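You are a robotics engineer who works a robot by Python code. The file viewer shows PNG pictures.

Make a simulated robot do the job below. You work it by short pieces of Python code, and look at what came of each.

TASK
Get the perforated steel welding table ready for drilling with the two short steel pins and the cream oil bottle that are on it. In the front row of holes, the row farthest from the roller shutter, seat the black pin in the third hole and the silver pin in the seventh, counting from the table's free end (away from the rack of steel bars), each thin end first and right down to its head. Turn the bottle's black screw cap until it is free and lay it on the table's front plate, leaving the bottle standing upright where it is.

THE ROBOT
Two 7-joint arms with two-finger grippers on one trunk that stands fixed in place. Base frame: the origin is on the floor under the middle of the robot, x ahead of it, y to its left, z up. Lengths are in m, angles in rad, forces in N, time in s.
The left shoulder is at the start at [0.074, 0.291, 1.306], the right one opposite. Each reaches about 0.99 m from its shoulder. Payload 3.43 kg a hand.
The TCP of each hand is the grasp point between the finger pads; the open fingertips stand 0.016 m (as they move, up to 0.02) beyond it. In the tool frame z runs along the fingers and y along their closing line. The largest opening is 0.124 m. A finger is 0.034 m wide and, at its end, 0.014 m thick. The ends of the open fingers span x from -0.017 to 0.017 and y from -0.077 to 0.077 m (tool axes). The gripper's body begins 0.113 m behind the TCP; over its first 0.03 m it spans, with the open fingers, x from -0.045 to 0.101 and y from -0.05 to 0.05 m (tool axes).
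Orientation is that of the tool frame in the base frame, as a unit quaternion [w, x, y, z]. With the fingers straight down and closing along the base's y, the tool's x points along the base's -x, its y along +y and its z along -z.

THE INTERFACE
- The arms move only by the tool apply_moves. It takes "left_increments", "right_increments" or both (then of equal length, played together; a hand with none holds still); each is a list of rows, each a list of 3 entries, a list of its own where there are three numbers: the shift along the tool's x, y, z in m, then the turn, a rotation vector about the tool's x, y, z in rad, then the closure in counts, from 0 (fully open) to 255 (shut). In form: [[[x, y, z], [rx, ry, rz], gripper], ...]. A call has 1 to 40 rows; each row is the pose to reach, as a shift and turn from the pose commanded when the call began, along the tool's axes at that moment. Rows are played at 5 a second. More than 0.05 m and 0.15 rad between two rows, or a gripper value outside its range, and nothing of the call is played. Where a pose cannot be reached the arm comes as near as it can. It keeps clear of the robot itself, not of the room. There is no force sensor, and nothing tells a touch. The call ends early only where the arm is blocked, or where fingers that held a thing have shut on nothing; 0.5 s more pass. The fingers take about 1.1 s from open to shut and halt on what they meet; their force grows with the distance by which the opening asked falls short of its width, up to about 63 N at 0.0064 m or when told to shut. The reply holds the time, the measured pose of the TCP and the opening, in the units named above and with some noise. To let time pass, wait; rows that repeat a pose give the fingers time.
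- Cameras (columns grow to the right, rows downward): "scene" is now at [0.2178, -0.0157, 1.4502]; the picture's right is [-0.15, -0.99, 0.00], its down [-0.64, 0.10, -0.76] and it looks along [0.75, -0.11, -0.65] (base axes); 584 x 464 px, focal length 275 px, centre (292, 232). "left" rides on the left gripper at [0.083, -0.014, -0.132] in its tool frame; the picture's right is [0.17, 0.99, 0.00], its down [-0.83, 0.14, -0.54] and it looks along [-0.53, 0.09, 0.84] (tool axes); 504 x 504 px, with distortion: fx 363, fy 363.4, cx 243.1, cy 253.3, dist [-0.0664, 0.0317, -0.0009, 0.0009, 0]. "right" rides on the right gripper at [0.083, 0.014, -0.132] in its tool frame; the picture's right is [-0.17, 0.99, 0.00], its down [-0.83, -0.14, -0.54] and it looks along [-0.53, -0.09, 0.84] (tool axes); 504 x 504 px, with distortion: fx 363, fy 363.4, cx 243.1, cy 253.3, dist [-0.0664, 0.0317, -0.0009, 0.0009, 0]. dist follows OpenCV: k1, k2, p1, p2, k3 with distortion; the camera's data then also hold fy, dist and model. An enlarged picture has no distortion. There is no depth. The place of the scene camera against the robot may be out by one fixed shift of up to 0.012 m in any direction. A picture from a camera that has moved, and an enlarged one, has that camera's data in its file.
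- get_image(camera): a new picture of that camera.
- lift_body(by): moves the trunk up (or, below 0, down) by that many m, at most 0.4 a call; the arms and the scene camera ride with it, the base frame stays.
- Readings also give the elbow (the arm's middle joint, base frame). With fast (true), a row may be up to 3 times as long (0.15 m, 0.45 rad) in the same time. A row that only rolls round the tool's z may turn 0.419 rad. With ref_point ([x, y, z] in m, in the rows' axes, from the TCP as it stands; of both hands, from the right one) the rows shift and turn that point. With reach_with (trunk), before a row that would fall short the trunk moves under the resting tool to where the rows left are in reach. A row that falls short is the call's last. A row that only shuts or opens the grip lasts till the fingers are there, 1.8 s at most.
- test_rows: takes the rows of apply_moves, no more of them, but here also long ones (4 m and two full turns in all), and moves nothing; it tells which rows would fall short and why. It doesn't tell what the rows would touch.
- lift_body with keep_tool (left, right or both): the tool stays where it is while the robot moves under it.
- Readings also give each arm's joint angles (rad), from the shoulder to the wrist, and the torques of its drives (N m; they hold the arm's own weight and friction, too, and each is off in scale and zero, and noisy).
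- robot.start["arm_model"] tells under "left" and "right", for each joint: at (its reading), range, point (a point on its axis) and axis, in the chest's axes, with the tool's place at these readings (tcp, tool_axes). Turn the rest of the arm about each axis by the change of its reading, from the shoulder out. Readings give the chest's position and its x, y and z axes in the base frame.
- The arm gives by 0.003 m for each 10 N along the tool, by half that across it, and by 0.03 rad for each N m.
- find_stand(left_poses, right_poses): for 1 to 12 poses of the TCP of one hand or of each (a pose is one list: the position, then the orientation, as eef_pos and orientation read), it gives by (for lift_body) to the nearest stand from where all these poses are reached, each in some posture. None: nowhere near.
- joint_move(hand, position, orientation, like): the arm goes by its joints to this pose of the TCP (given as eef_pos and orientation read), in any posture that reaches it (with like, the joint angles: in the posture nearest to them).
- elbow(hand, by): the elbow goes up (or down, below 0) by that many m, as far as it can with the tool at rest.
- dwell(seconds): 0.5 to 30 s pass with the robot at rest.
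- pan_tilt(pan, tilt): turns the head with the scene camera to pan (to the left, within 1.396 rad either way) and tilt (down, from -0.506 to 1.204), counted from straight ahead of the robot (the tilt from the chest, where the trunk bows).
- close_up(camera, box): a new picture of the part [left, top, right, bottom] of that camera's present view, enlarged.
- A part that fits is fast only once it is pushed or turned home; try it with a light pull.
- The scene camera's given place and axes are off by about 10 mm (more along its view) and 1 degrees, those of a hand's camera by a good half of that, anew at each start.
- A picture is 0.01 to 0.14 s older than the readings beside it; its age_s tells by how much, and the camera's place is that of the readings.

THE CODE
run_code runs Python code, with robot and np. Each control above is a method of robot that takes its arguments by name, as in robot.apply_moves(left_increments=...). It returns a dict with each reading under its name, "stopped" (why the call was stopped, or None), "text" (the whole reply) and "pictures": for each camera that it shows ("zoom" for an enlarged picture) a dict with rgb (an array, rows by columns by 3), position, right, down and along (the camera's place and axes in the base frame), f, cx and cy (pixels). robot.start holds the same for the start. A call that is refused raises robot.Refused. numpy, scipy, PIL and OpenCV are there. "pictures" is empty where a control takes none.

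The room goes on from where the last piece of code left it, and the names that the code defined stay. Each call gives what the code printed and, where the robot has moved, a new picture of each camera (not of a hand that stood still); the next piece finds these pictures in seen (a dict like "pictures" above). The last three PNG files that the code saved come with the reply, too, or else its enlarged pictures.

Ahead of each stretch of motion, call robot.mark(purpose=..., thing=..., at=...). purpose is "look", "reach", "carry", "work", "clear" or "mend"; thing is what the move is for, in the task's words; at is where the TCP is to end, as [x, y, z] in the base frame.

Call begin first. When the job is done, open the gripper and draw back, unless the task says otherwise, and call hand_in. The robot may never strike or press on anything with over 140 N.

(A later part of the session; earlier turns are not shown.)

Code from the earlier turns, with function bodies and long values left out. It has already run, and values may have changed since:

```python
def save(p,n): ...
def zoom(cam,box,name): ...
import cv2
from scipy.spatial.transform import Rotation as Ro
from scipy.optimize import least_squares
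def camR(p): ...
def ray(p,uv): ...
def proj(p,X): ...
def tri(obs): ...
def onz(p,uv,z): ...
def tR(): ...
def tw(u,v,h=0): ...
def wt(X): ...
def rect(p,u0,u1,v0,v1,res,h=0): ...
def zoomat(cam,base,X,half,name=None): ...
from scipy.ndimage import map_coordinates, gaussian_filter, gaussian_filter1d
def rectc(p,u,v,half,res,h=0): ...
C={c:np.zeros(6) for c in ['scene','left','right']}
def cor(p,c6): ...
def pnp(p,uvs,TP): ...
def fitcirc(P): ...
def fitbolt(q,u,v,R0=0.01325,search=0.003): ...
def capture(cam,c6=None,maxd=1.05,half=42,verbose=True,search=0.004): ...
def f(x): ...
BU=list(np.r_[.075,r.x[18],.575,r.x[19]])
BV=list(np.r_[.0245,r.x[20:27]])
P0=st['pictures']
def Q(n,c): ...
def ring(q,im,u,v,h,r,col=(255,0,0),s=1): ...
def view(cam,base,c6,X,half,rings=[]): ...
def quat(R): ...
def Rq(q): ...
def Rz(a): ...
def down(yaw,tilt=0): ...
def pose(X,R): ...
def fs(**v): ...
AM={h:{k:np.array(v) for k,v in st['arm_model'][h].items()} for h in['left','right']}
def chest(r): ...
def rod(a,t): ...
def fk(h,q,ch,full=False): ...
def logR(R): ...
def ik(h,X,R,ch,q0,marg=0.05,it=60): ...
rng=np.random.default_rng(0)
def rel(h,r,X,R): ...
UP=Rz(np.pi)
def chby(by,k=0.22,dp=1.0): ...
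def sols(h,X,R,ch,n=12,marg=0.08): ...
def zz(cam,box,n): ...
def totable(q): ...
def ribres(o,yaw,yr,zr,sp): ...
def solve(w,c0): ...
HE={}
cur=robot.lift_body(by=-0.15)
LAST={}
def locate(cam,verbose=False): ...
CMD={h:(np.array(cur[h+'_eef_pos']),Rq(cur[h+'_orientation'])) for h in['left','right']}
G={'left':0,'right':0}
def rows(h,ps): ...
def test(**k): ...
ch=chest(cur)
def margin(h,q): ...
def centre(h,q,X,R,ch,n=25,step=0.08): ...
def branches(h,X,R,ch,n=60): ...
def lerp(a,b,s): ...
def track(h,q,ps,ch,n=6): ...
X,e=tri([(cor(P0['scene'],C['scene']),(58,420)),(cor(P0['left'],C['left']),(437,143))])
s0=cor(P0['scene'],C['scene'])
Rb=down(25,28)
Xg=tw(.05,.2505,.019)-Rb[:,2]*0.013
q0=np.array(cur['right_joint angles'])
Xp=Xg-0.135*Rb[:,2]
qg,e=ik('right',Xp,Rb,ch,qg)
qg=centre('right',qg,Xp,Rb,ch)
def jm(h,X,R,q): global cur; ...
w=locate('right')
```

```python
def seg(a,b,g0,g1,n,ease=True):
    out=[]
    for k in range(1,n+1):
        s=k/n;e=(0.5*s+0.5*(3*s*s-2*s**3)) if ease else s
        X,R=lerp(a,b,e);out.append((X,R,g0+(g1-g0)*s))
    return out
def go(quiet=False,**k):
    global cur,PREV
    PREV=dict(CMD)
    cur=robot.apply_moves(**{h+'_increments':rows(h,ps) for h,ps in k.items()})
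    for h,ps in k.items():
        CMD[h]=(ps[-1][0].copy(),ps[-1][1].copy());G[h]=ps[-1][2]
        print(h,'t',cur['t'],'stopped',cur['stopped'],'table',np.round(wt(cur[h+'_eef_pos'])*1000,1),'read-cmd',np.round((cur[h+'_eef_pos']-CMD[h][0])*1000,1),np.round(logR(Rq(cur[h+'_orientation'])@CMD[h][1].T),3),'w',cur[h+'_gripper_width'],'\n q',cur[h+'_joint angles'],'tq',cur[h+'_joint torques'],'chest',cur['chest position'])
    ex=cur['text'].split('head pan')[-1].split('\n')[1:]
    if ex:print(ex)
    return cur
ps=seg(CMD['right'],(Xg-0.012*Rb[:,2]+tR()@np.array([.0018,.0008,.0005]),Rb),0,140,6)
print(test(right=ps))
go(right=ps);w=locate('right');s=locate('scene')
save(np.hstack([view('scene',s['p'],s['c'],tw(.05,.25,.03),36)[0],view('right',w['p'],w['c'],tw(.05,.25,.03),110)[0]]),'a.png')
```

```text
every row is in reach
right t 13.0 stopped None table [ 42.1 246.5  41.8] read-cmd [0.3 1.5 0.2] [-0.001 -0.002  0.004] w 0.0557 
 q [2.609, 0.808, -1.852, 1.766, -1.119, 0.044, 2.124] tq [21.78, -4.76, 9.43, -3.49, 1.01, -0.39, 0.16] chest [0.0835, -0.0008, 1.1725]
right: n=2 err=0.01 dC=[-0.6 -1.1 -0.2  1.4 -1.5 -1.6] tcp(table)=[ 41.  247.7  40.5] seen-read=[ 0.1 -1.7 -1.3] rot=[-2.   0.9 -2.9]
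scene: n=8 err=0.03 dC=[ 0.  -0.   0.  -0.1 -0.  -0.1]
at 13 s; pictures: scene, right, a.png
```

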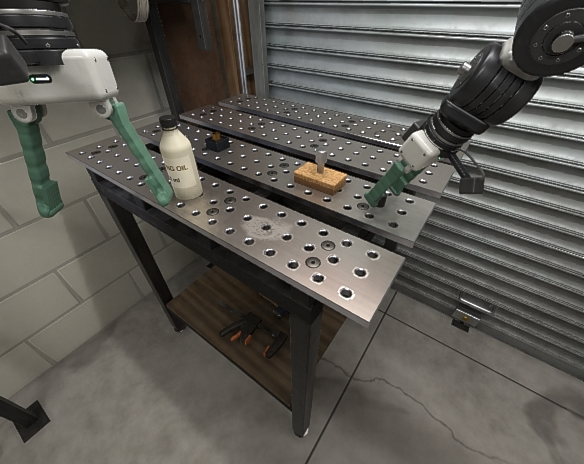

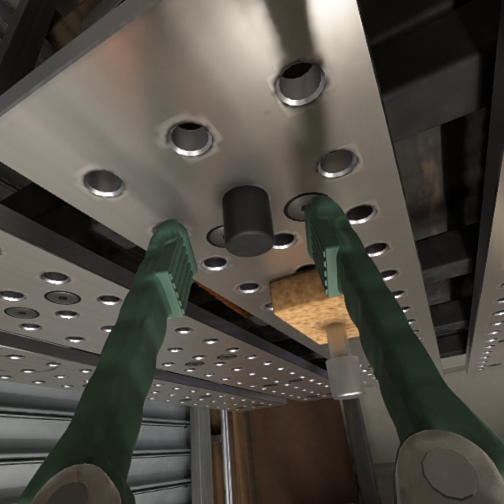

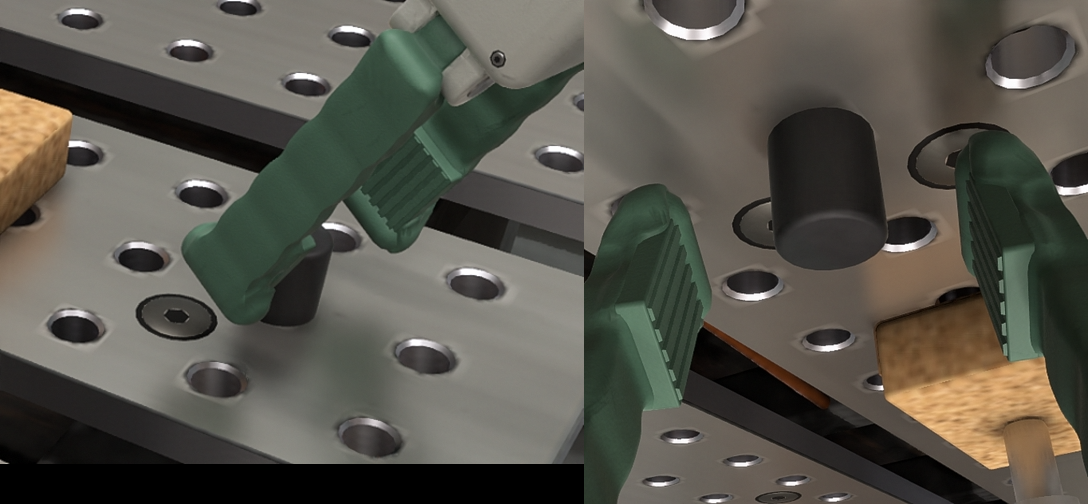

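```python
zs=view('scene',s['p'],s['c'],tw(.05,.25,.03),36)[1];zr=view('right',w['p'],w['c'],tw(.05,.25,.03),110)[1]
for a_,b_ in[((448,178),(653-584,314)),((418,139),(680-584,394)),((396,232),(668-584,222)),((358,189),(701-584,286)),((396,251),(662-584,187))]:
    X,e=tri([(zs,a_),(zr,b_)]);print(w['R'].T@(X-w['X']),wt(X),e[0])
print('pin in tool',[w['R'].T@(tw(.05,.2505,h)-w['X']) for h in(0,.014,.028)],wt(Xg))
```

```text
[ 0.0113 -0.0296 -0.0203] [0.0126 0.2689 0.0532] 0.00031527786670964794
[-0.0045 -0.0284 -0.0222] [0.0253 0.2722 0.0623] 0.0012162099884267705
[ 0.0124 -0.0312  0.0104] [0.0246 0.2751 0.0256] 0.0004408949265703853
[-0.0057 -0.0292  0.0112] [0.0407 0.2787 0.0333] 0.000532276952716737
[ 0.0172 -0.0322  0.0163] [0.0229 0.2755 0.0182] 9.048364853210304e-05
pin in tool [array([0.0107, 0.0006, 0.0402]), array([0.0041, 0.0006, 0.0278]), array([-0.0025,  0.0005,  0.0155])] [0.0443 0.2484 0.0305]
at 13 s; pictures: 465_zoom.png, 466_zoom.png
```

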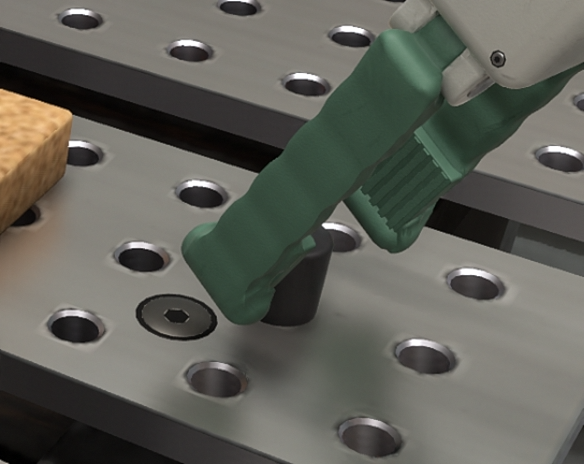

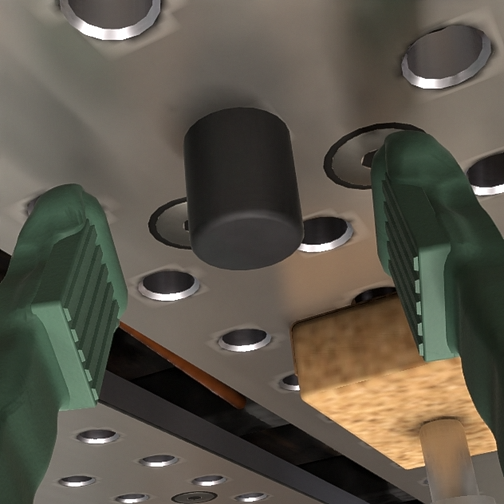

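```python
X1=CMD['right'][0]+Rb@np.array([0.0005,0.0006,0.013])
go(right=[(X1,Rb,160),(X1,Rb,255)]);w=locate('right');s=locate('scene')
save(np.hstack([view('scene',s['p'],s['c'],tw(.05,.25,.02),30)[0],view('right',w['p'],w['c'],tw(.05,.25,.02),80)[0]]),'a.png')
print('pin in tool',[w['R'].T@(tw(.05,.2505,h)-w['X']) for h in(0,.014,.028)])
Xgrip=X1.copy()
```

```text
right t 13.9 stopped None table [ 46.7 248.5  31.1] read-cmd [0.1 0.4 1.2] [-0.003 -0.     0.001] w 0.0247 
 q [2.585, 0.796, -1.854, 1.751, -1.105, 0.028, 2.117] tq [22.76, -5.47, 9.68, -2.78, 1.45, 0.2, 0.12] chest [0.0833, -0.001, 1.1725]
right: n=1 err=-1.00 dC=[0. 0. 0. 0. 0. 0.] tcp(table)=[ 47.7 247.5  30.1] seen-read=[-0.   1.5 -1. ] rot=[ 1.4  0.6 -1.1]
scene: n=7 err=0.01 dC=[ 0.1  0.  -0.1  0.  -0.1  0. ]
pin in tool [array([ 0.0113, -0.002 ,  0.0281]), array([ 0.0047, -0.002 ,  0.0157]), array([-0.0019, -0.002 ,  0.0033])]
at 14 s; pictures: scene, right, a.png
```

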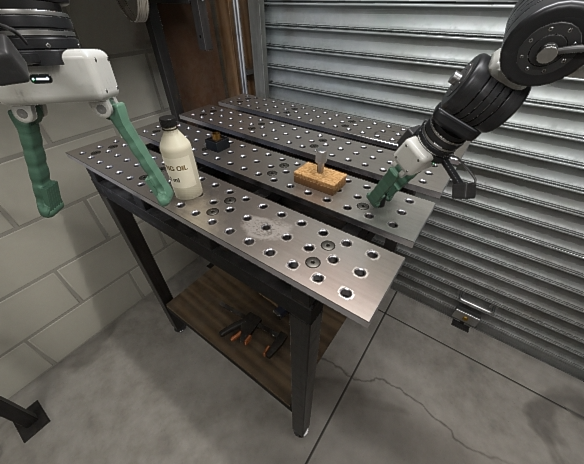

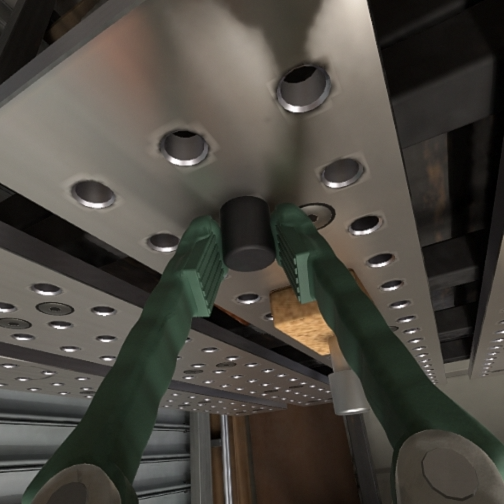

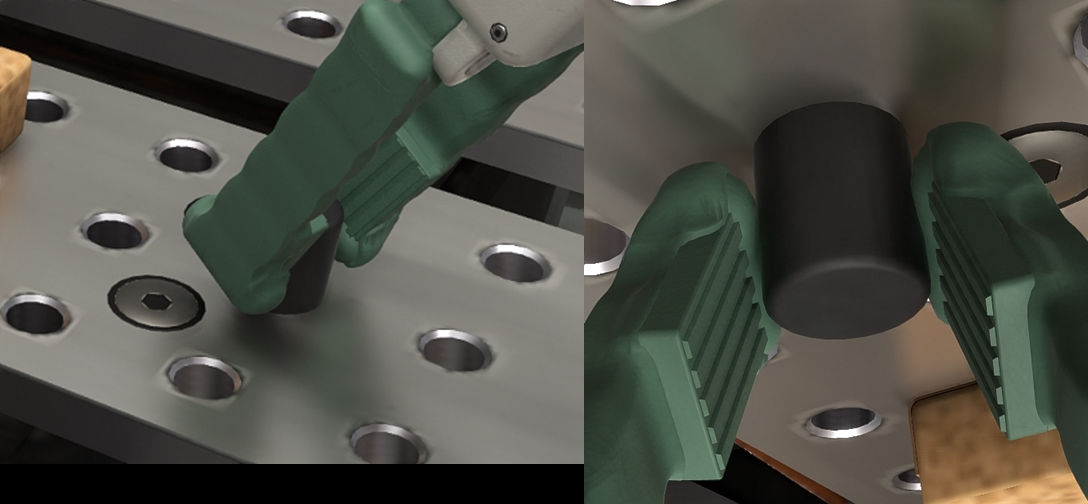

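```python
HP=dict(d=0.0015,r=0.0079,du=0,dv=0.0002)
HV=[0,.05,.1,.2,.25,.3,.4,.45,.5]
def fithole(q,u,v,search=0.003,free=False):
    res=0.0001;im=rectc(q,u,v,0.018,res,-HP['d']);g=np.log(gaussian_filter(im.astype(float).mean(2),1.0)+25)
    far=np.array([u,v])-wt(q['position'])[:2];a0=np.arctan2(far[1],far[0]);N=50;th=a0+np.linspace(-1.3,1.3,N);R0=HP['r']/res
    gy,gx=np.gradient(gaussian_filter(g,2));n=int(search/res);o=np.arange(-n,n+1,2);DX,DY=np.meshgrid(o,o)
    x=np.round(180+DX[...,None]+R0*np.cos(th)).astype(int);y=np.round(180+DY[...,None]+R0*np.sin(th)).astype(int)
    sc=np.minimum(gx[y,x]*np.cos(th)+gy[y,x]*np.sin(th),0.12).sum(-1);k=np.unravel_index(sc.argmax(),sc.shape);c=np.array([180.+DX[k],180.+DY[k]])
    rr=np.arange(R0-6,R0+6,0.25);x=c[0]+np.outer(np.cos(th),rr);y=c[1]+np.outer(np.sin(th),rr)
    d=gaussian_filter1d(map_coordinates(np.exp(g),[y,x],order=1),5,axis=1,order=1);k=d.argmax(1);P=np.c_[x[np.arange(N),k],y[np.arange(N),k]]
    r=least_squares(lambda z:np.r_[np.linalg.norm(P-z[:2],axis=1)-z[2],(z[2]-R0)*(0.001 if free else 100)],[*c,R0],loss='soft_l1')
    return np.array([u+(r.x[0]-180)*res,v+(r.x[1]-180)*res]),r.x[2]*res,np.sqrt((r.fun[:-1]**2).mean())*res,np.percentile(d.max(1),20)
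def holes(cam,b,c6,nmax=16,maxd=0.45,search=0.004,free=False,skip=()):
    q=cor(b,c6);H,W=b['rgb'].shape[:2];cand=[]
    for i in range(17):
        for v in HV:
            X=tw(i*.05,v);cc=(X-q['position'])@camR(q);d=np.linalg.norm(cc)
            if cc[2]<0.05 or d>maxd or np.abs(cc[:2]/cc[2]).max()>1.0 or (q['position'][2]-X[2])/d<0.36:continue
            uv=proj(q,X)[0];rad=b['f']*0.011/cc[2]
            if not(rad<uv[0]<W-rad and rad<uv[1]<H-rad):continue
            px=b['rgb'][int(uv[1]),int(uv[0])].astype(int)
            if px[1]>px[0]+12:continue
            cand.append((d,i*.05,v,rad))
    out=[]
    for d,u,v,rad in sorted(cand)[:nmax]:
        zq=cor(zoomat(cam,q,tw(u,v),max(40,int(rad*1.8))),c6);u+=HP['du'];v+=HP['dv']
        c,r,e,st_=fithole(zq,u,v,search,free)
        if e<0.00012 and st_>0.3:
            n=(tw(*c,-HP['d'])-zq['position'])@camR(zq);out.append(dict(t=(u,v,-HP['d']),n=n[:2]/n[2],c=c,r=r,e=e,cam=wt(q['position'])))
    return out
l=locate('left')
A=[];B=[];rs=[]
for ww in[s,l]:
    for o in holes(ww['cam'],ww['p'],ww['c'],25,0.7,0.002,True):
        k=(np.array(o['t'][:2])-o['cam'][:2])/o['cam'][2];dd=o['c']-o['t'][:2];rs.append(o['r'])
        A+=[[1,0,-k[0]],[0,1,-k[1]]];B+=list(dd)
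x=np.linalg.lstsq(np.array(A),np.array(B),rcond=None)[0];print(len(rs),x*1000,(np.array(A)@x-B).std()*1000,np.mean(rs),np.std(rs))
HP['du']+=x[0];HP['dv']+=x[1];HP['d']+=x[2];HP['r']=np.mean(rs);print(HP)
def locate(cam,useholes=True,search=0.005):
    w=capture(cam,verbose=False,search=search+0.001);c0=C[cam];c=c0.copy()
    pts=[((BU[i],BV[j],0),o,0.04) for (i,j),o in w['obs'].items()];nb=len(pts)
    if useholes and cam!='scene': pts+=[(o['t'],o['n'],0.08) for o in holes(cam,w['p'],c0,search=search)]
    def f(x):
        q=cor(w['p'],x);out=[]
        for t,o,sg in pts:
            cc=(tw(*t)-q['position'])@camR(q);out+=list((cc[:2]/cc[2]-o)*cc[2]*1000/sg)
        return np.r_[out,(x-c0)[:3]/0.002,(x-c0)[3:]/0.004]
    r=least_squares(f,c0,loss='soft_l1',x_scale=0.001);c=r.x;e=np.sqrt((r.fun[:-6]**2).mean()) if pts else -1
    w['c']=c;w['q']=cor(w['p'],c);LAST[cam]=w
    s=f"{cam}: n={nb}+{len(pts)-nb} err={e:.2f} dC={np.round((c-C[cam])*1000,1)}"
    if cam!='scene':
        R=camR(w['q'])@HE[cam][1].T;X=w['q']['position']-R@HE[cam][0];w['X'],w['R']=X,R
        s+=f" tcp(table)={np.round(wt(X)*1000,1)} seen-cmd(table)={np.round(tR().T@(X-CMD[cam][0])*1000,1)} rot={np.round(logR(R@CMD[cam][1].T)*1000,1)}"
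    print(s);return w
w=locate('right')
PIN=(w['R'].T@(tw(.05+HP['du'],.25+HP['dv'],0)-w['X']),w['R'].T@np.array([0,0,1.]));print(PIN)
rg=[(.05+HP['du'],.25+HP['dv'],0.0005,.0125),(.05+HP['du'],.25+HP['dv'],.0265,.0125)]
im,ZREF=view('right',w['p'],w['c'],tw(.05,.25,.014),50,rg)
save(np.hstack([view('scene',s['p'],s['c'],tw(.05,.25,.02),30,rg)[0],im]),'a.png')
```

```text
left: n=4 err=0.02 dC=[-0.6 -0.5 -0.1 -0.4  0.4  1.9] tcp(table)=[ 283.3 -152.2  153.1] seen-read=[ 1.2 -0.4 -0.4] rot=[ 2.6  1.1 -0.6]
44 [-0.0379  0.2654 -0.0357] 0.06866692235399247 0.007883323521730677 4.6239902307102125e-05
{'d': np.float64(0.00146434965502257), 'r': np.float64(0.007883323521730677), 'du': np.float64(-3.786172538343908e-05), 'dv': np.float64(0.00046536068607049973)}
right: n=1+10 err=0.18 dC=[-1.4 -0.5 -0.9  0.8 -0.3 -2.9] tcp(table)=[ 46.1 248.2  29.8] seen-cmd(table)=[-0.2 -0.4 -0. ] rot=[-4.5  0.1  1.5]
(array([ 0.01  , -0.0006,  0.0284]), array([-0.4677, -0.004 , -0.8839]))
at 14 s; pictures: a.png
```

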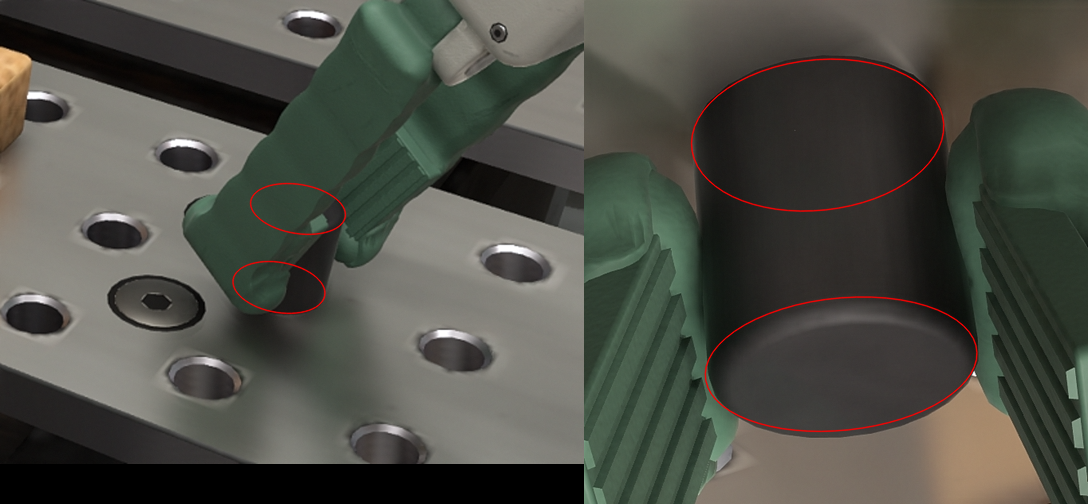

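```python
ZU=np.array([0,0,1.])
H3=tw(.1+HP['du'],HP['dv']);H7=tw(.3+HP['du'],HP['dv'])
R3=down(40,28)
robot.mark(purpose='carry',thing='black pin',at=list(map(float,H3-R3@PIN[0])))
ps=[(Xgrip+ZU*h,Rb,255) for h in[.003,.009,.017,.027,.039,.053,.066]]
print(test(right=ps+[(H3-R3@PIN[0]+ZU*.066,R3,255),(H3-R3@PIN[0],R3,255)]))
go(right=ps);w=locate('right');s=locate('scene')
def ring3(q,im,c,ax,r,col=(255,0,0)):
    a=np.cross(ax,[1,0,0.]);a/=np.linalg.norm(a);b=np.cross(ax,a);th=np.linspace(0,2*np.pi,60)
    uv=proj(q,c+r*(np.outer(np.cos(th),a)+np.outer(np.sin(th),b)));cv2.polylines(im,[np.round(uv*16).astype(np.int32)],True,col,1,cv2.LINE_AA,4)
def showpin(w,others,L=0.04,name='a.png',hole=None,hw=85):
    c=w['X']+w['R']@PIN[0];ax=w['R']@PIN[1];ims=[];zs=[]
    for ww in others+[w]:
        d=np.linalg.norm(ww['q']['position']-c)
        im,z=view(ww['cam'],ww['p'],ww['c'],c-ax*0.012,hw if ww is w else int(ww['p']['f']*0.058/d))
        for h,r in[(.0265,.0125),(.0005,.0125),(-L,.0078)]:ring3(z,im,c+ax*h,ax,r)
        if hole is not None:ring3(z,im,hole,ZU,.0095,(0,255,0))
        ims.append(im);zs.append(z)
    save(np.hstack(ims),name);print('shoulder',wt(c)*1000,'tip',wt(c-ax*L)*1000,'axis',tR().T@ax);return zs
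zs=showpin(w,[s])
```

```text
every row is in reach
right t 15.8 stopped None table [ 47.1 248.2  97.3] read-cmd [0.2 0.9 1.4] [-0.004  0.001  0.001] w 0.0247 
 q [2.693, 0.773, -1.822, 1.705, -1.197, 0.136, 2.117] tq [23.51, -5.11, 9.49, -4.33, 1.0, -0.31, 0.11] chest [0.0836, -0.001, 1.1722]
right: n=5+13 err=0.47 dC=[ 0.2 -0.6 -0.8 -0.5 -0.1 -0.2] tcp(table)=[ 44.5 247.4  96.2] seen-cmd(table)=[-1.8 -1.2  0.3] rot=[-2.3  1.2  2.6]
scene: n=8+0 err=0.45 dC=[ 0.1  0.  -0.2  0.  -0.2 -0. ]
shoulder [ 48.4213 249.5859  66.3805] tip [ 48.4537 249.4948  26.3806] axis [-0.0008  0.0023  1.    ]
at 16 s; pictures: scene, right, a.png
```

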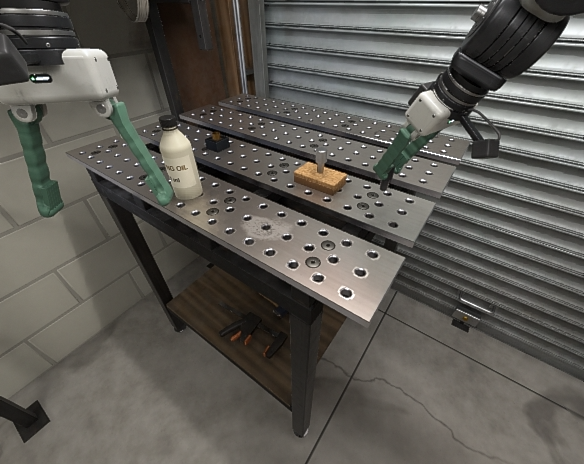

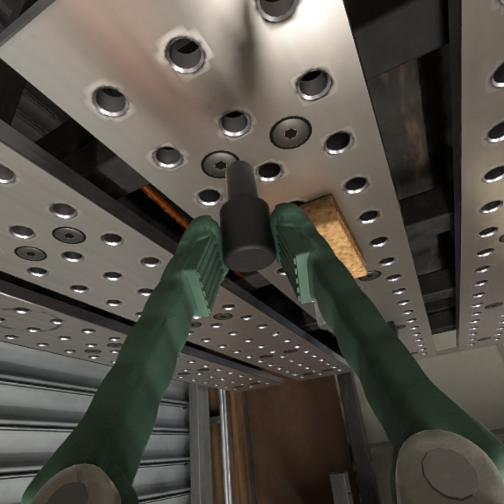

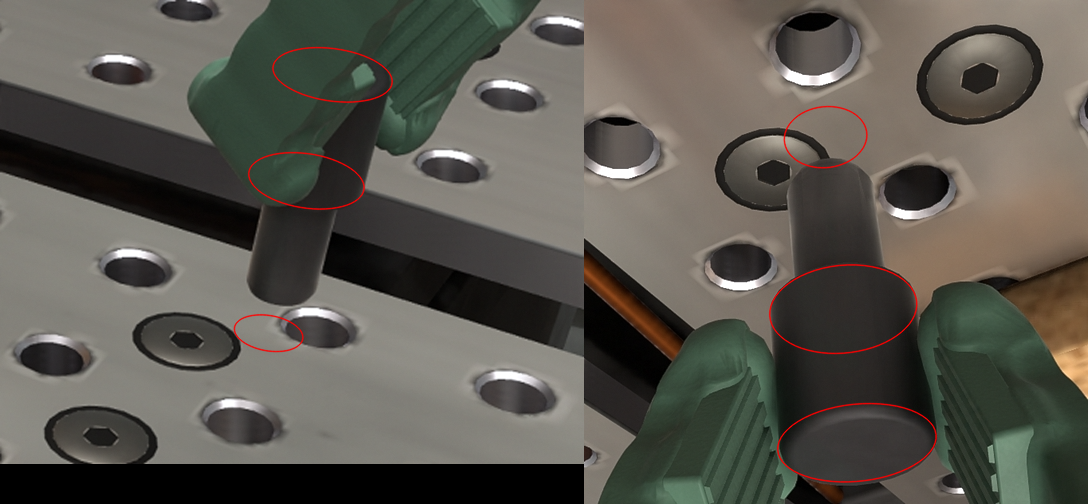

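```python
def bez(P,Ra,Rb_,g0,g1,n,rs=(0,1)):
    from math import comb
    out=[];m=len(P)-1
    ss=np.linspace(0,1,400);cur_=sum(np.outer(comb(m,i)*ss**i*(1-ss)**(m-i),P[i]) for i in range(m+1))
    L=np.r_[0,np.cumsum(np.linalg.norm(np.diff(cur_,axis=0),axis=1))]
    for k in range(1,n+1):
        s=k/n;e=0.4*s+0.6*(3*s*s-2*s**3)
        X=np.array([np.interp(e*L[-1],L,cur_[:,j]) for j in range(3)])
        R=lerp((X,Ra),(X,Rb_),np.clip((s-rs[0])/(rs[1]-rs[0]),0,1))[1];out.append((X,R,g0+(g1-g0)*s))
    return out
Xa=H3-R3@PIN[0]+ZU*0.038+tR()@np.array([.001,.0006,0])
ps=bez([CMD['right'][0],Xa+ZU*0.03,Xa],Rb,R3,255,255,9)
go(right=ps);w=locate('right');s=locate('scene')
zs=showpin(w,[s],0.026,hole=H3)
```

```text
right t 18.0 stopped None table [98.1 -1.1 68.1] read-cmd [0.4 1.9 0.3] [0.002 0.001 0.003] w 0.0247 
 q [2.669, 0.492, -1.693, 2.114, -1.154, 0.021, 2.559] tq [21.84, -0.58, 8.47, -4.93, 0.57, -0.55, 0.11] chest [0.0837, -0.0006, 1.1715]
right: n=4+8 err=0.56 dC=[-1.1 -1.1  0.4  0.6 -0.7  1.1] tcp(table)=[95.3 -1.6 67.6] seen-cmd(table)=[-1.2 -1.6 -0.2] rot=[1.5 2.3 1.7]
scene: n=7+0 err=0.32 dC=[ 0.2  0.  -0.  -0.  -0.2  0. ]
shoulder [99.7409 -0.6689 37.7869] tip [99.7872 -0.8367 11.7875] axis [-0.0018  0.0065  1.    ]
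at 18 s; pictures: scene, right, a.png
```

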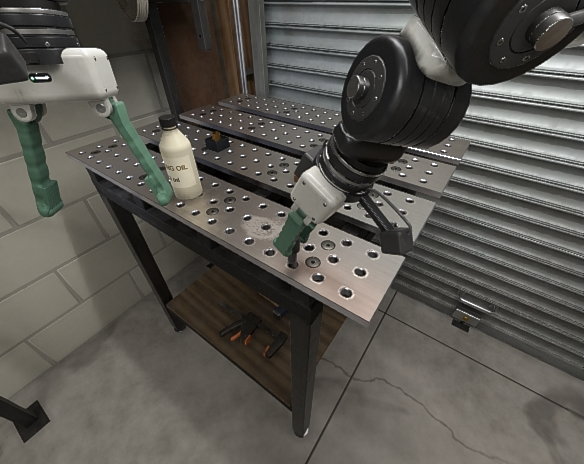

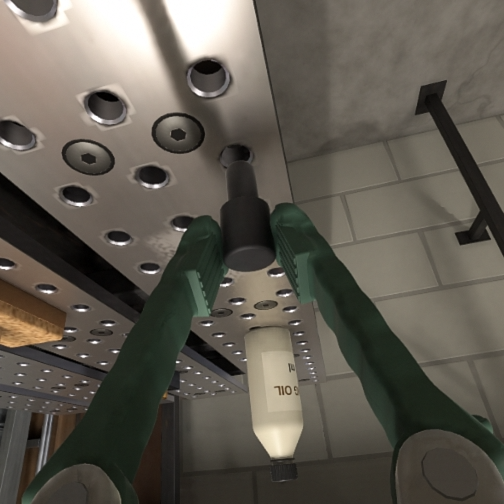

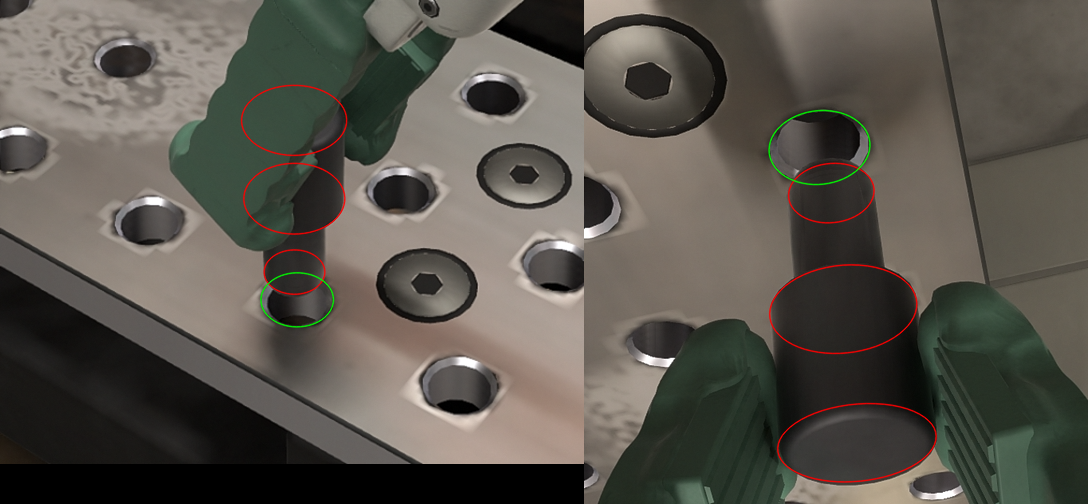

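```python
def fix(w,H,L=0.026,gain=1.0):
    c=w['X']+w['R']@PIN[0];ax=w['R']@PIN[1];tip=c-ax*L
    dR=Ro.from_rotvec(np.cross(ax,ZU)*gain).as_matrix();X0,R0=CMD['right']
    d=(H-tip)*[1,1,0];return tip+dR@(X0-tip)+d,dR@R0,c[2]-H[2]
Xc,Rc,hh=fix(w,H3)
go(right=[(Xc-ZU*d,Rc,255) for d in[.003,.007,.010,.0135,.017]]);w=locate('right');s=locate('scene')
zs=showpin(w,[s],0.026,hole=H3)
```

```text
right t 19.1 stopped None table [96.6  0.6 59.1] read-cmd [-0.4  0.1  8.3] [-0.002 -0.005  0.002] w 0.0247 
 q [2.648, 0.492, -1.703, 2.121, -1.152, -0.014, 2.552] tq [15.44, -0.94, 3.44, -2.77, -0.58, 0.26, 0.14] chest [0.083, 0.0002, 1.1713]
right: n=5+8 err=0.51 dC=[-1.2 -0.4  0.4  1.1  0.  -0.1] tcp(table)=[94.6  0.3 57.6] seen-cmd(table)=[-2.2 -0.7  6.8] rot=[-0.7 -4.2  1.7]
scene: n=6+0 err=0.26 dC=[ 0.1  0.  -0.1 -0.   0.  -0. ]
shoulder [99.0525  1.6195 27.8521] tip [99.1318  1.7776  1.8527] axis [-0.003  -0.0061  1.    ]
at 19 s; pictures: scene, right, a.png
```

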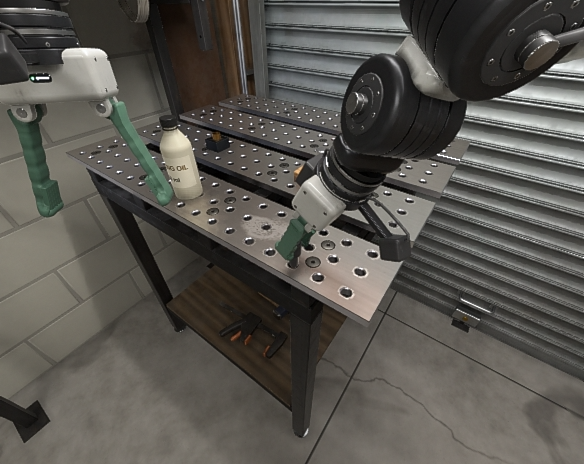

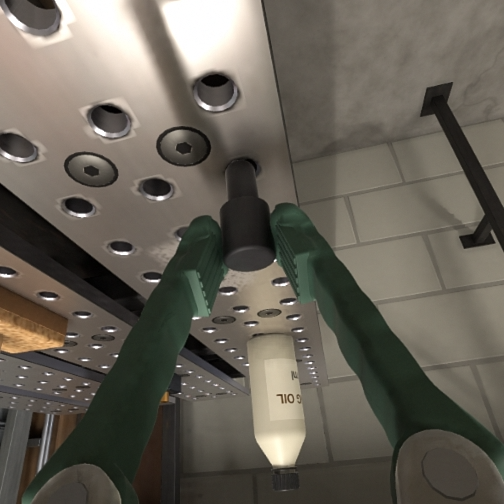

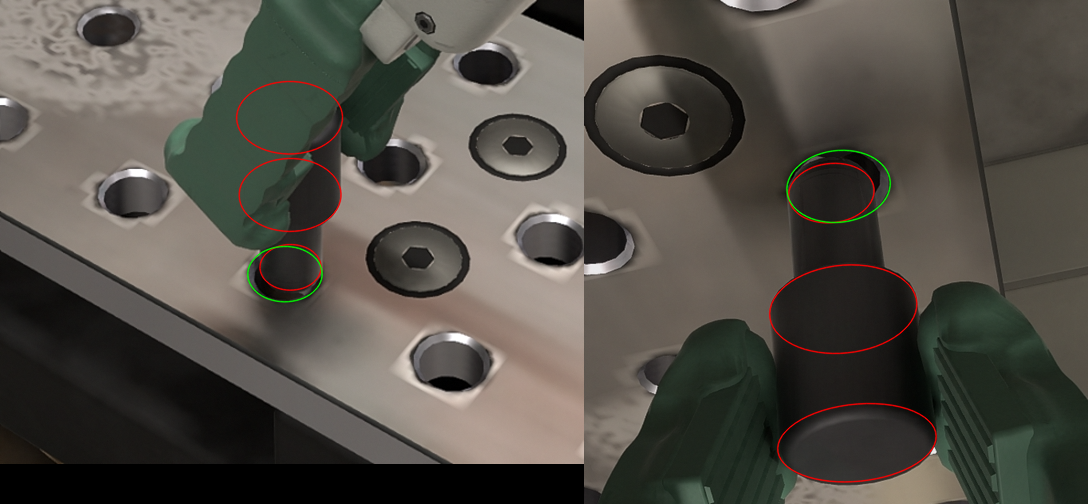

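```python
X0,R0=CMD['right'];d=tR()@np.array([.0010,-.0011,0])
robot.mark(purpose='work',thing='black pin',at=list(map(float,H3-R3@PIN[0])))
go(right=[(X0+ZU*.005+d*0.3,R0,255),(X0+ZU*.006+d,R0,255),(X0+ZU*.005+d,R0,255),(X0+ZU*.004+d,R0,255)]);w=locate('right');s=locate('scene')
zs=showpin(w,[s],0.026,hole=H3)
```

```text
right t 20.1 stopped None table [96.9  0.4 57.2] read-cmd [-0.2 -1.   2.4] [-0.004 -0.004  0.002] w 0.0247 
 q [2.649, 0.485, -1.702, 2.119, -1.159, -0.014, 2.555] tq [17.41, -1.29, 5.79, -3.06, 0.47, 0.3, 0.23] chest [0.0824, 0.0002, 1.1723]
right: n=5+9 err=0.40 dC=[-1.1 -0.8 -1.4  1.2 -0.3 -1.3] tcp(table)=[95.6  0.1 57.6] seen-cmd(table)=[-2.2  0.2  2.8] rot=[-5.2 -5.5  1.1]
scene: n=6+0 err=0.16 dC=[ 0.  -0.  -0.1 -0.1 -0.  -0. ]
shoulder [99.9663  1.5141 27.846 ] tip [99.9881  1.7804  1.8473] axis [-0.0008 -0.0102  0.9999]
at 20 s; pictures: scene, a.png
```

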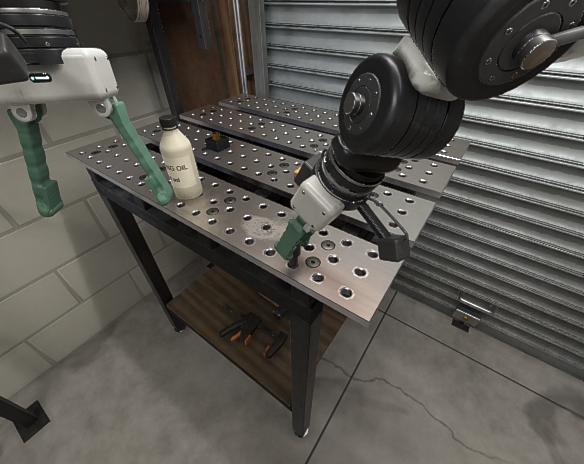

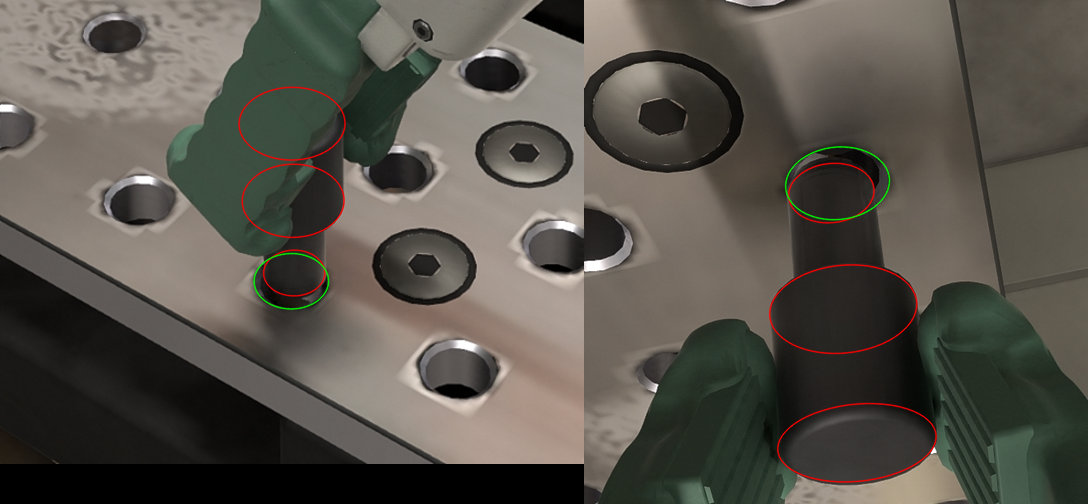

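```python
X0,R0=CMD['right'];Xc,Rc,hh=fix(w,H3,gain=0.4)
go(right=[(X0+ZU*.002+(Xc-X0)*0.5,Rc,255),(Xc+ZU*.0025,Rc,255),(Xc+ZU*.002,Rc,255)]);w=locate('right');s=locate('scene')
zs=showpin(w,[s],0.026,hole=H3)
```

```text
right t 21.1 stopped None table [97.7  0.1 56.8] read-cmd [ 0.8 -1.  -0. ] [ 0.004 -0.001  0.003] w 0.0247 
 q [2.642, 0.49, -1.698, 2.121, -1.152, -0.014, 2.557] tq [21.12, -0.79, 8.39, -4.17, 0.77, -0.54, 0.16] chest [0.0836, -0.0007, 1.1719]
right: n=5+10 err=0.48 dC=[-0.8 -0.7  0.9 -0.7  0.3 -0.6] tcp(table)=[96.1 -1.  56.4] seen-cmd(table)=[-1.7  0.2 -0.4] rot=[ 2.2 -2.4  1.1]
scene: n=7+0 err=0.24 dC=[-0.1  0.1 -0.2  0.1  0.1 -0.2]
shoulder [100.5323   0.0639  26.6395] tip [100.6229   0.0315   0.6397] axis [-0.0035  0.0012  1.    ]
at 21 s; pictures: scene, a.png
```

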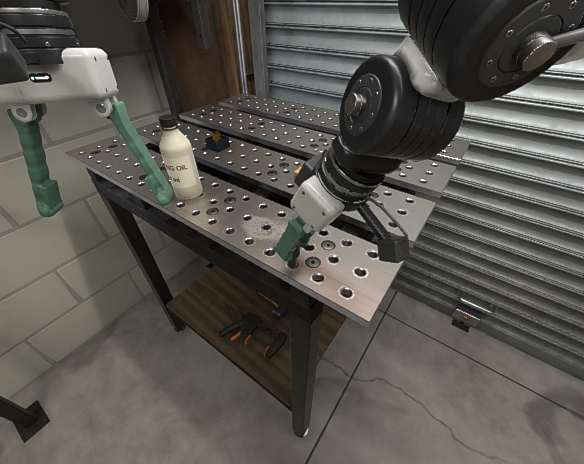

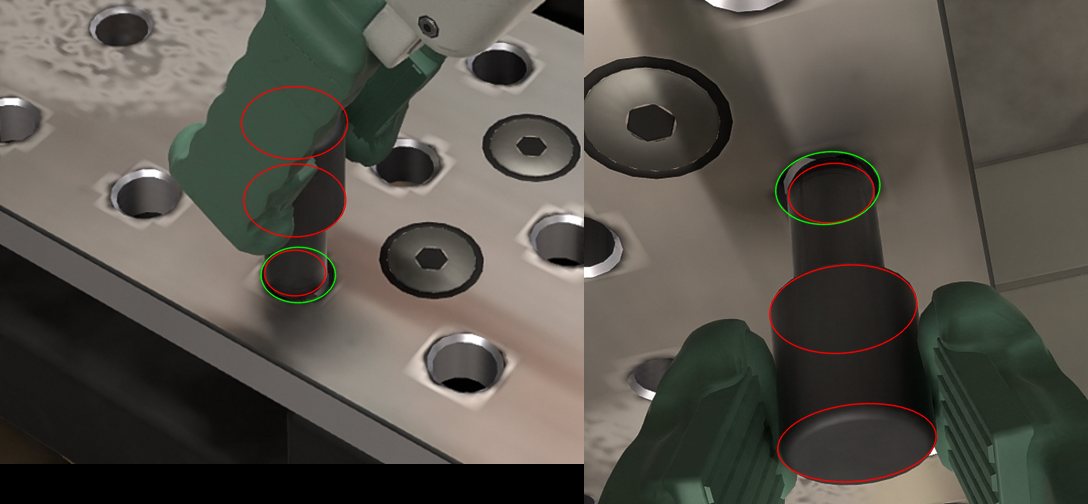

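```python
X0,R0=CMD['right']
go(right=[(X0-ZU*d,R0,255) for d in[.002,.005,.008]])
if cur['right_eef_pos'][2]-CMD['right'][0][2]<0.003:
    go(right=[(X0-ZU*d,R0,255) for d in[.013,.019,.024,.0275,.029]])
w=locate('right');s=locate('scene')
zs=showpin(w,[s],0.026,hole=H3)
```

```text
right t 21.9 stopped None table [96.6  0.2 49. ] read-cmd [ 0.1 -1.9  0.2] [-0.    -0.007  0.001] w 0.0247 
 q [2.637, 0.485, -1.719, 2.128, -1.138, -0.035, 2.56] tq [21.59, -1.66, 8.93, -4.16, 1.49, -0.14, 0.14] chest [0.0836, -0.0009, 1.1723]
right t 23.2 stopped None table [97.1 -0.7 29.3] read-cmd [-0.2 -0.9  1.5] [ 0.003 -0.004  0.   ] w 0.0247 
 q [2.601, 0.487, -1.733, 2.133, -1.126, -0.079, 2.552] tq [19.42, -1.59, 7.82, -3.61, 1.63, -0.22, 0.07] chest [0.0837, 0.0001, 1.1718]
right: n=2+6 err=0.65 dC=[-0.1 -1.4 -0.9  2.6 -0.4  1.8] tcp(table)=[95.6 -0.7 29.9] seen-cmd(table)=[-2.2  0.5  2.1] rot=[ 1.4 -3.1  0.1]
scene: n=5+0 err=0.19 dC=[-0.  -0.  -0.1 -0.1  0.  -0.2]
shoulder [100.0663   0.4567   0.0893] tip [100.1555   0.4493 -25.9106] axis [-0.0034  0.0003  1.    ]
at 23 s; pictures: scene, right, a.png
```

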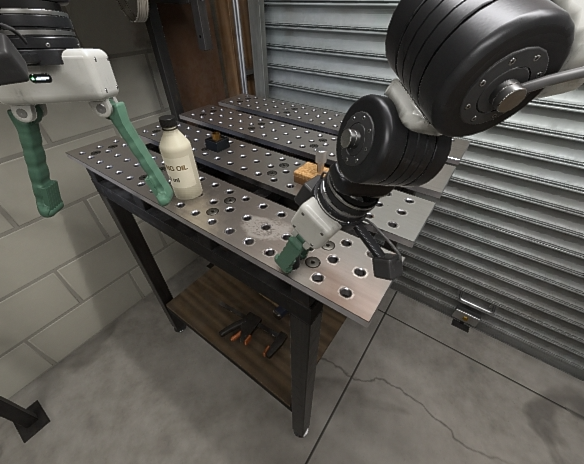

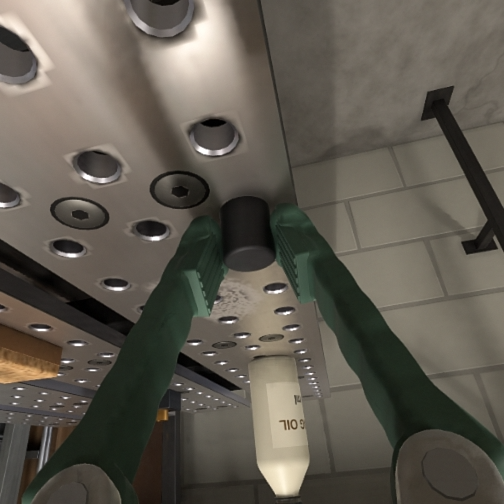

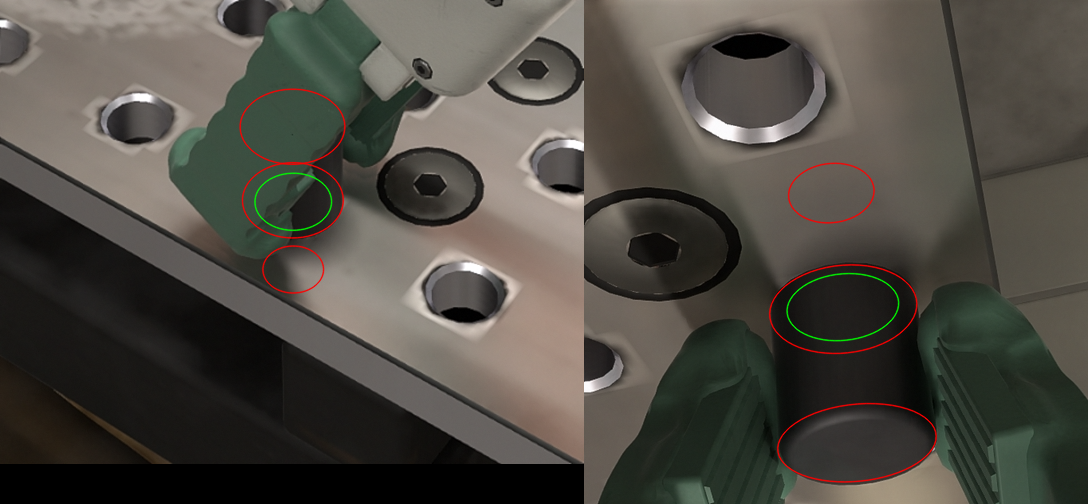

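```python
SP=tw(.2,.2505,.057)
X0,R0=CMD['right'];PF=np.array([-0.0095,0,0.0284])
for ys,y7 in[(25,40),(30,50),(20,35)]:
    Rs=down(ys,28)@UP;R7=down(y7,28)@UP;Xs=SP-Rs@PF
    ps=[(X0+ZU*.06,R0,140),((X0+Xs)/2+ZU*.07,down(32,28)@Rz(-np.pi/2),140),(Xs-.04*Rs[:,2],Rs,140),(Xs,Rs,140),(Xs+ZU*.04,Rs,255),(H7-R7@PF+ZU*.05,R7,255),(H7-R7@PF,R7,255),(H7-R7@PF+ZU*.06,R7,140)]
    Rh=down(55,80)@UP;Xh=tw(.4205,.0405,.075)
    ps+=[(Xh-.08*Rh[:,2],Rh,0),(Xh,Rh,0)]
    print(ys,y7,test(right=ps))
    print([np.round(q,2) for q in track('right',np.array(cur['right_joint angles']),ps,ch)])
```

```text
25 40 right hand would fall short: row 9 (row 9: the arm would meet the robot's body; short by 0.059 m and 4.904 rad; another posture of the arm reaches the last pose; with reach_with the robot looks for a place from which the rows are in reach)
[array([ 2.68,  0.49, -1.65,  2.09, -1.19,  0.06,  2.56]), array([ 2.71,  0.48, -1.75,  1.68, -1.19,  0.17,  0.72]), array([ 2.66,  0.4 , -1.87,  1.26, -1.15,  0.24, -1.07]), array([ 2.59,  0.37, -1.87,  1.2 , -1.11,  0.21, -1.09]), array([ 2.66,  0.34, -1.89,  1.15, -1.15,  0.28, -1.11]), array([ 2.6 ,  0.04, -1.77,  1.32, -1.09,  0.16, -0.89]), array([ 2.51,  0.05, -1.78,  1.36, -1.06,  0.07, -0.89]), array([ 2.61,  0.04, -1.76,  1.31, -1.1 ,  0.17, -0.9 ]), array([ 1.96,  0.47, -1.44,  1.58, -0.18, -0.17, -1.74]), array([ 1.92,  0.24, -1.36,  1.28, -0.22, -0.1 , -1.84])]
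30 50 right hand would fall short: row 6, 7, 8, 9, 10 (row 6: joint 5, 7 at its end (1 is at the shoulder); short by 0.082 m and 1.78 rad; another posture of the arm reaches the last pose; with reach_with the robot looks for a place from which the rows are in reach)
[array([ 2.68,  0.49, -1.65,  2.09, -1.19,  0.06,  2.56]), array([ 2.71,  0.48, -1.75,  1.68, -1.19,  0.17,  0.72]), array([ 2.66,  0.42, -1.86,  1.23, -1.14,  0.28, -1.18]), array([ 2.59,  0.38, -1.87,  1.18, -1.1 ,  0.25, -1.2 ]), array([ 2.65,  0.35, -1.88,  1.13, -1.14,  0.32, -1.21]), array([ 2.58,  0.07, -1.75,  1.3 , -1.06,  0.23, -1.1 ]), array([ 2.49,  0.08, -1.76,  1.33, -1.03,  0.14, -1.1 ]), array([ 2.59,  0.07, -1.75,  1.28, -1.07,  0.24, -1.1 ]), array([ 1.95,  0.47, -1.42,  1.58, -0.19, -0.17, -1.75]), array([ 1.92,  0.24, -1.35,  1.28, -0.22, -0.1 , -1.85])]
20 35 right hand would fall short: row 9 (row 9: the arm would meet the robot's body; short by 0.061 m and 4.939 rad; another posture of the arm reaches the last pose; with reach_with the robot looks for a place from which the rows are in reach)
[array([ 2.68,  0.49, -1.65,  2.09, -1.19,  0.06,  2.56]), array([ 2.71,  0.48, -1.75,  1.68, -1.19,  0.17,  0.72]), array([ 2.67,  0.39, -1.88,  1.27, -1.17,  0.21, -0.96]), array([ 2.6 ,  0.36, -1.88,  1.22, -1.12,  0.18, -0.99]), array([ 2.67,  0.33, -1.9 ,  1.16, -1.16,  0.25, -1.01]), array([ 2.61,  0.02, -1.78,  1.32, -1.11,  0.13, -0.79]), array([ 2.53,  0.03, -1.79,  1.36, -1.07,  0.04, -0.79]), array([ 2.63,  0.02, -1.77,  1.31, -1.12,  0.15, -0.79]), array([ 1.97,  0.47, -1.45,  1.58, -0.17, -0.17, -1.74]), array([ 1.92,  0.24, -1.37,  1.28, -0.21, -0.1 , -1.84])]
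at 23 s; pictures: scene
```

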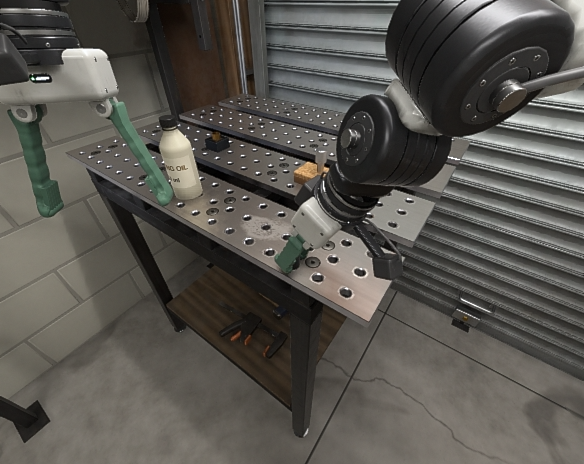

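```python
def rows(h,ps):
    X0,R0=CMD[h];out=[];pv=np.zeros(3)
    for X,R,g in ps:
        v=logR(R0.T@R);n=np.linalg.norm(v)
        if n>1:
            v2=v*(1-2*np.pi/n)
            if np.linalg.norm(v2-pv)<np.linalg.norm(v-pv):v=v2
        pv=v;out.append([list(map(float,R0.T@(X-X0))),list(map(float,v)),int(round(g))])
    return out
Rs=down(22,28)@UP;R7=down(42,28)@UP;Xs=SP-Rs@PF
ps=[(X0+ZU*.06,R0,140),((X0+Xs)/2+ZU*.07,down(32,28)@Rz(-np.pi/2),140),(Xs-.04*Rs[:,2],Rs,140),(Xs,Rs,140),(Xs+ZU*.04,Rs,255),(H7-R7@PF+ZU*.05,R7,255),(H7-R7@PF,R7,255),(H7-R7@PF+ZU*.06,R7,140),(Xh-.08*Rh[:,2],Rh,0),(Xh,Rh,0)]
print(test(right=ps))
Xe=Xs-0.03*Rs[:,2];Xu=X0+ZU*0.04
N=22;bp=bez([Xu,Xu+ZU*.06,Xe-0.07*Rs[:,2],Xe],R0,R0,130,130,N)
ps2=[(p[0],lerp((X0,R0),(X0,down(22,28)),(k+1)/N)[1]@Rz(-np.pi*(k+1)/N),130) for k,p in enumerate(bp)]
robot.mark(purpose='clear',thing='black pin',at=list(map(float,Xu)))
go(right=[(X0+ZU*.0015,R0,170),(X0+ZU*.002,R0,140),(X0+ZU*.015,R0,130),(Xu,R0,130)])
t=test(right=ps2);print(t)
if 'every' in t:
    robot.mark(purpose='reach',thing='silver pin',at=list(map(float,Xs)))
    go(right=ps2);w=locate('right');s=locate('scene')
    rg=[(.2,.2505,.03,.008),(.2,.2505,.057,.0125),(.2,.2505,.084,.0125)]
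    save(np.hstack([view('scene',s['p'],s['c'],SP,30,rg)[0],view('right',w['p'],w['c'],SP,90,rg)[0]]),'a.png')
    print('pin in tool',w['R'].T@(SP-w['X']))
    save(view('scene',s['p'],s['c'],H3,40,[(.1,.0005,0.0005,.0125),(.1,.0005,.0265,.0125)])[0],'b.png')
```

```text
every row is in reach
right t 24.6 stopped None table [98.1 -0.4 66.3] read-cmd [ 0.8 -0.4 -1.5] [ 0.003 -0.004  0.   ] w 0.061 
 q [2.67, 0.492, -1.702, 2.115, -1.148, 0.014, 2.557] tq [20.34, -0.98, 7.92, -4.66, 0.51, -0.61, 0.11] chest [0.0842, 0.0006, 1.1717]
every row is in reach
right t 29.5 stopped None table [184.  243.4 114.4] read-cmd [1.3 0.9 1.4] [-0.004  0.002  0.005] w 0.061 
 q [2.733, 0.36, -2.04, 1.283, -1.026, 0.305, -0.937] tq [27.2, -0.42, 7.13, -5.37, 0.86, -0.48, 0.12] chest [0.0841, 0.0005, 1.1716]
right: n=4+11 err=0.46 dC=[-0.1  0.4 -0.3 -0.4 -0.9 -0.2] tcp(table)=[183.1 243.  113.5] seen-cmd(table)=[ 0.6 -0.   0.4] rot=[-3.7  1.   2.6]
scene: n=10+0 err=0.39 dC=[ 0.1  0.1 -0.  -0.  -0.1  0.1]
pin in tool [-0.0101  0.0002  0.0585]
at 30 s; pictures: scene, right, a.png, b.png
```

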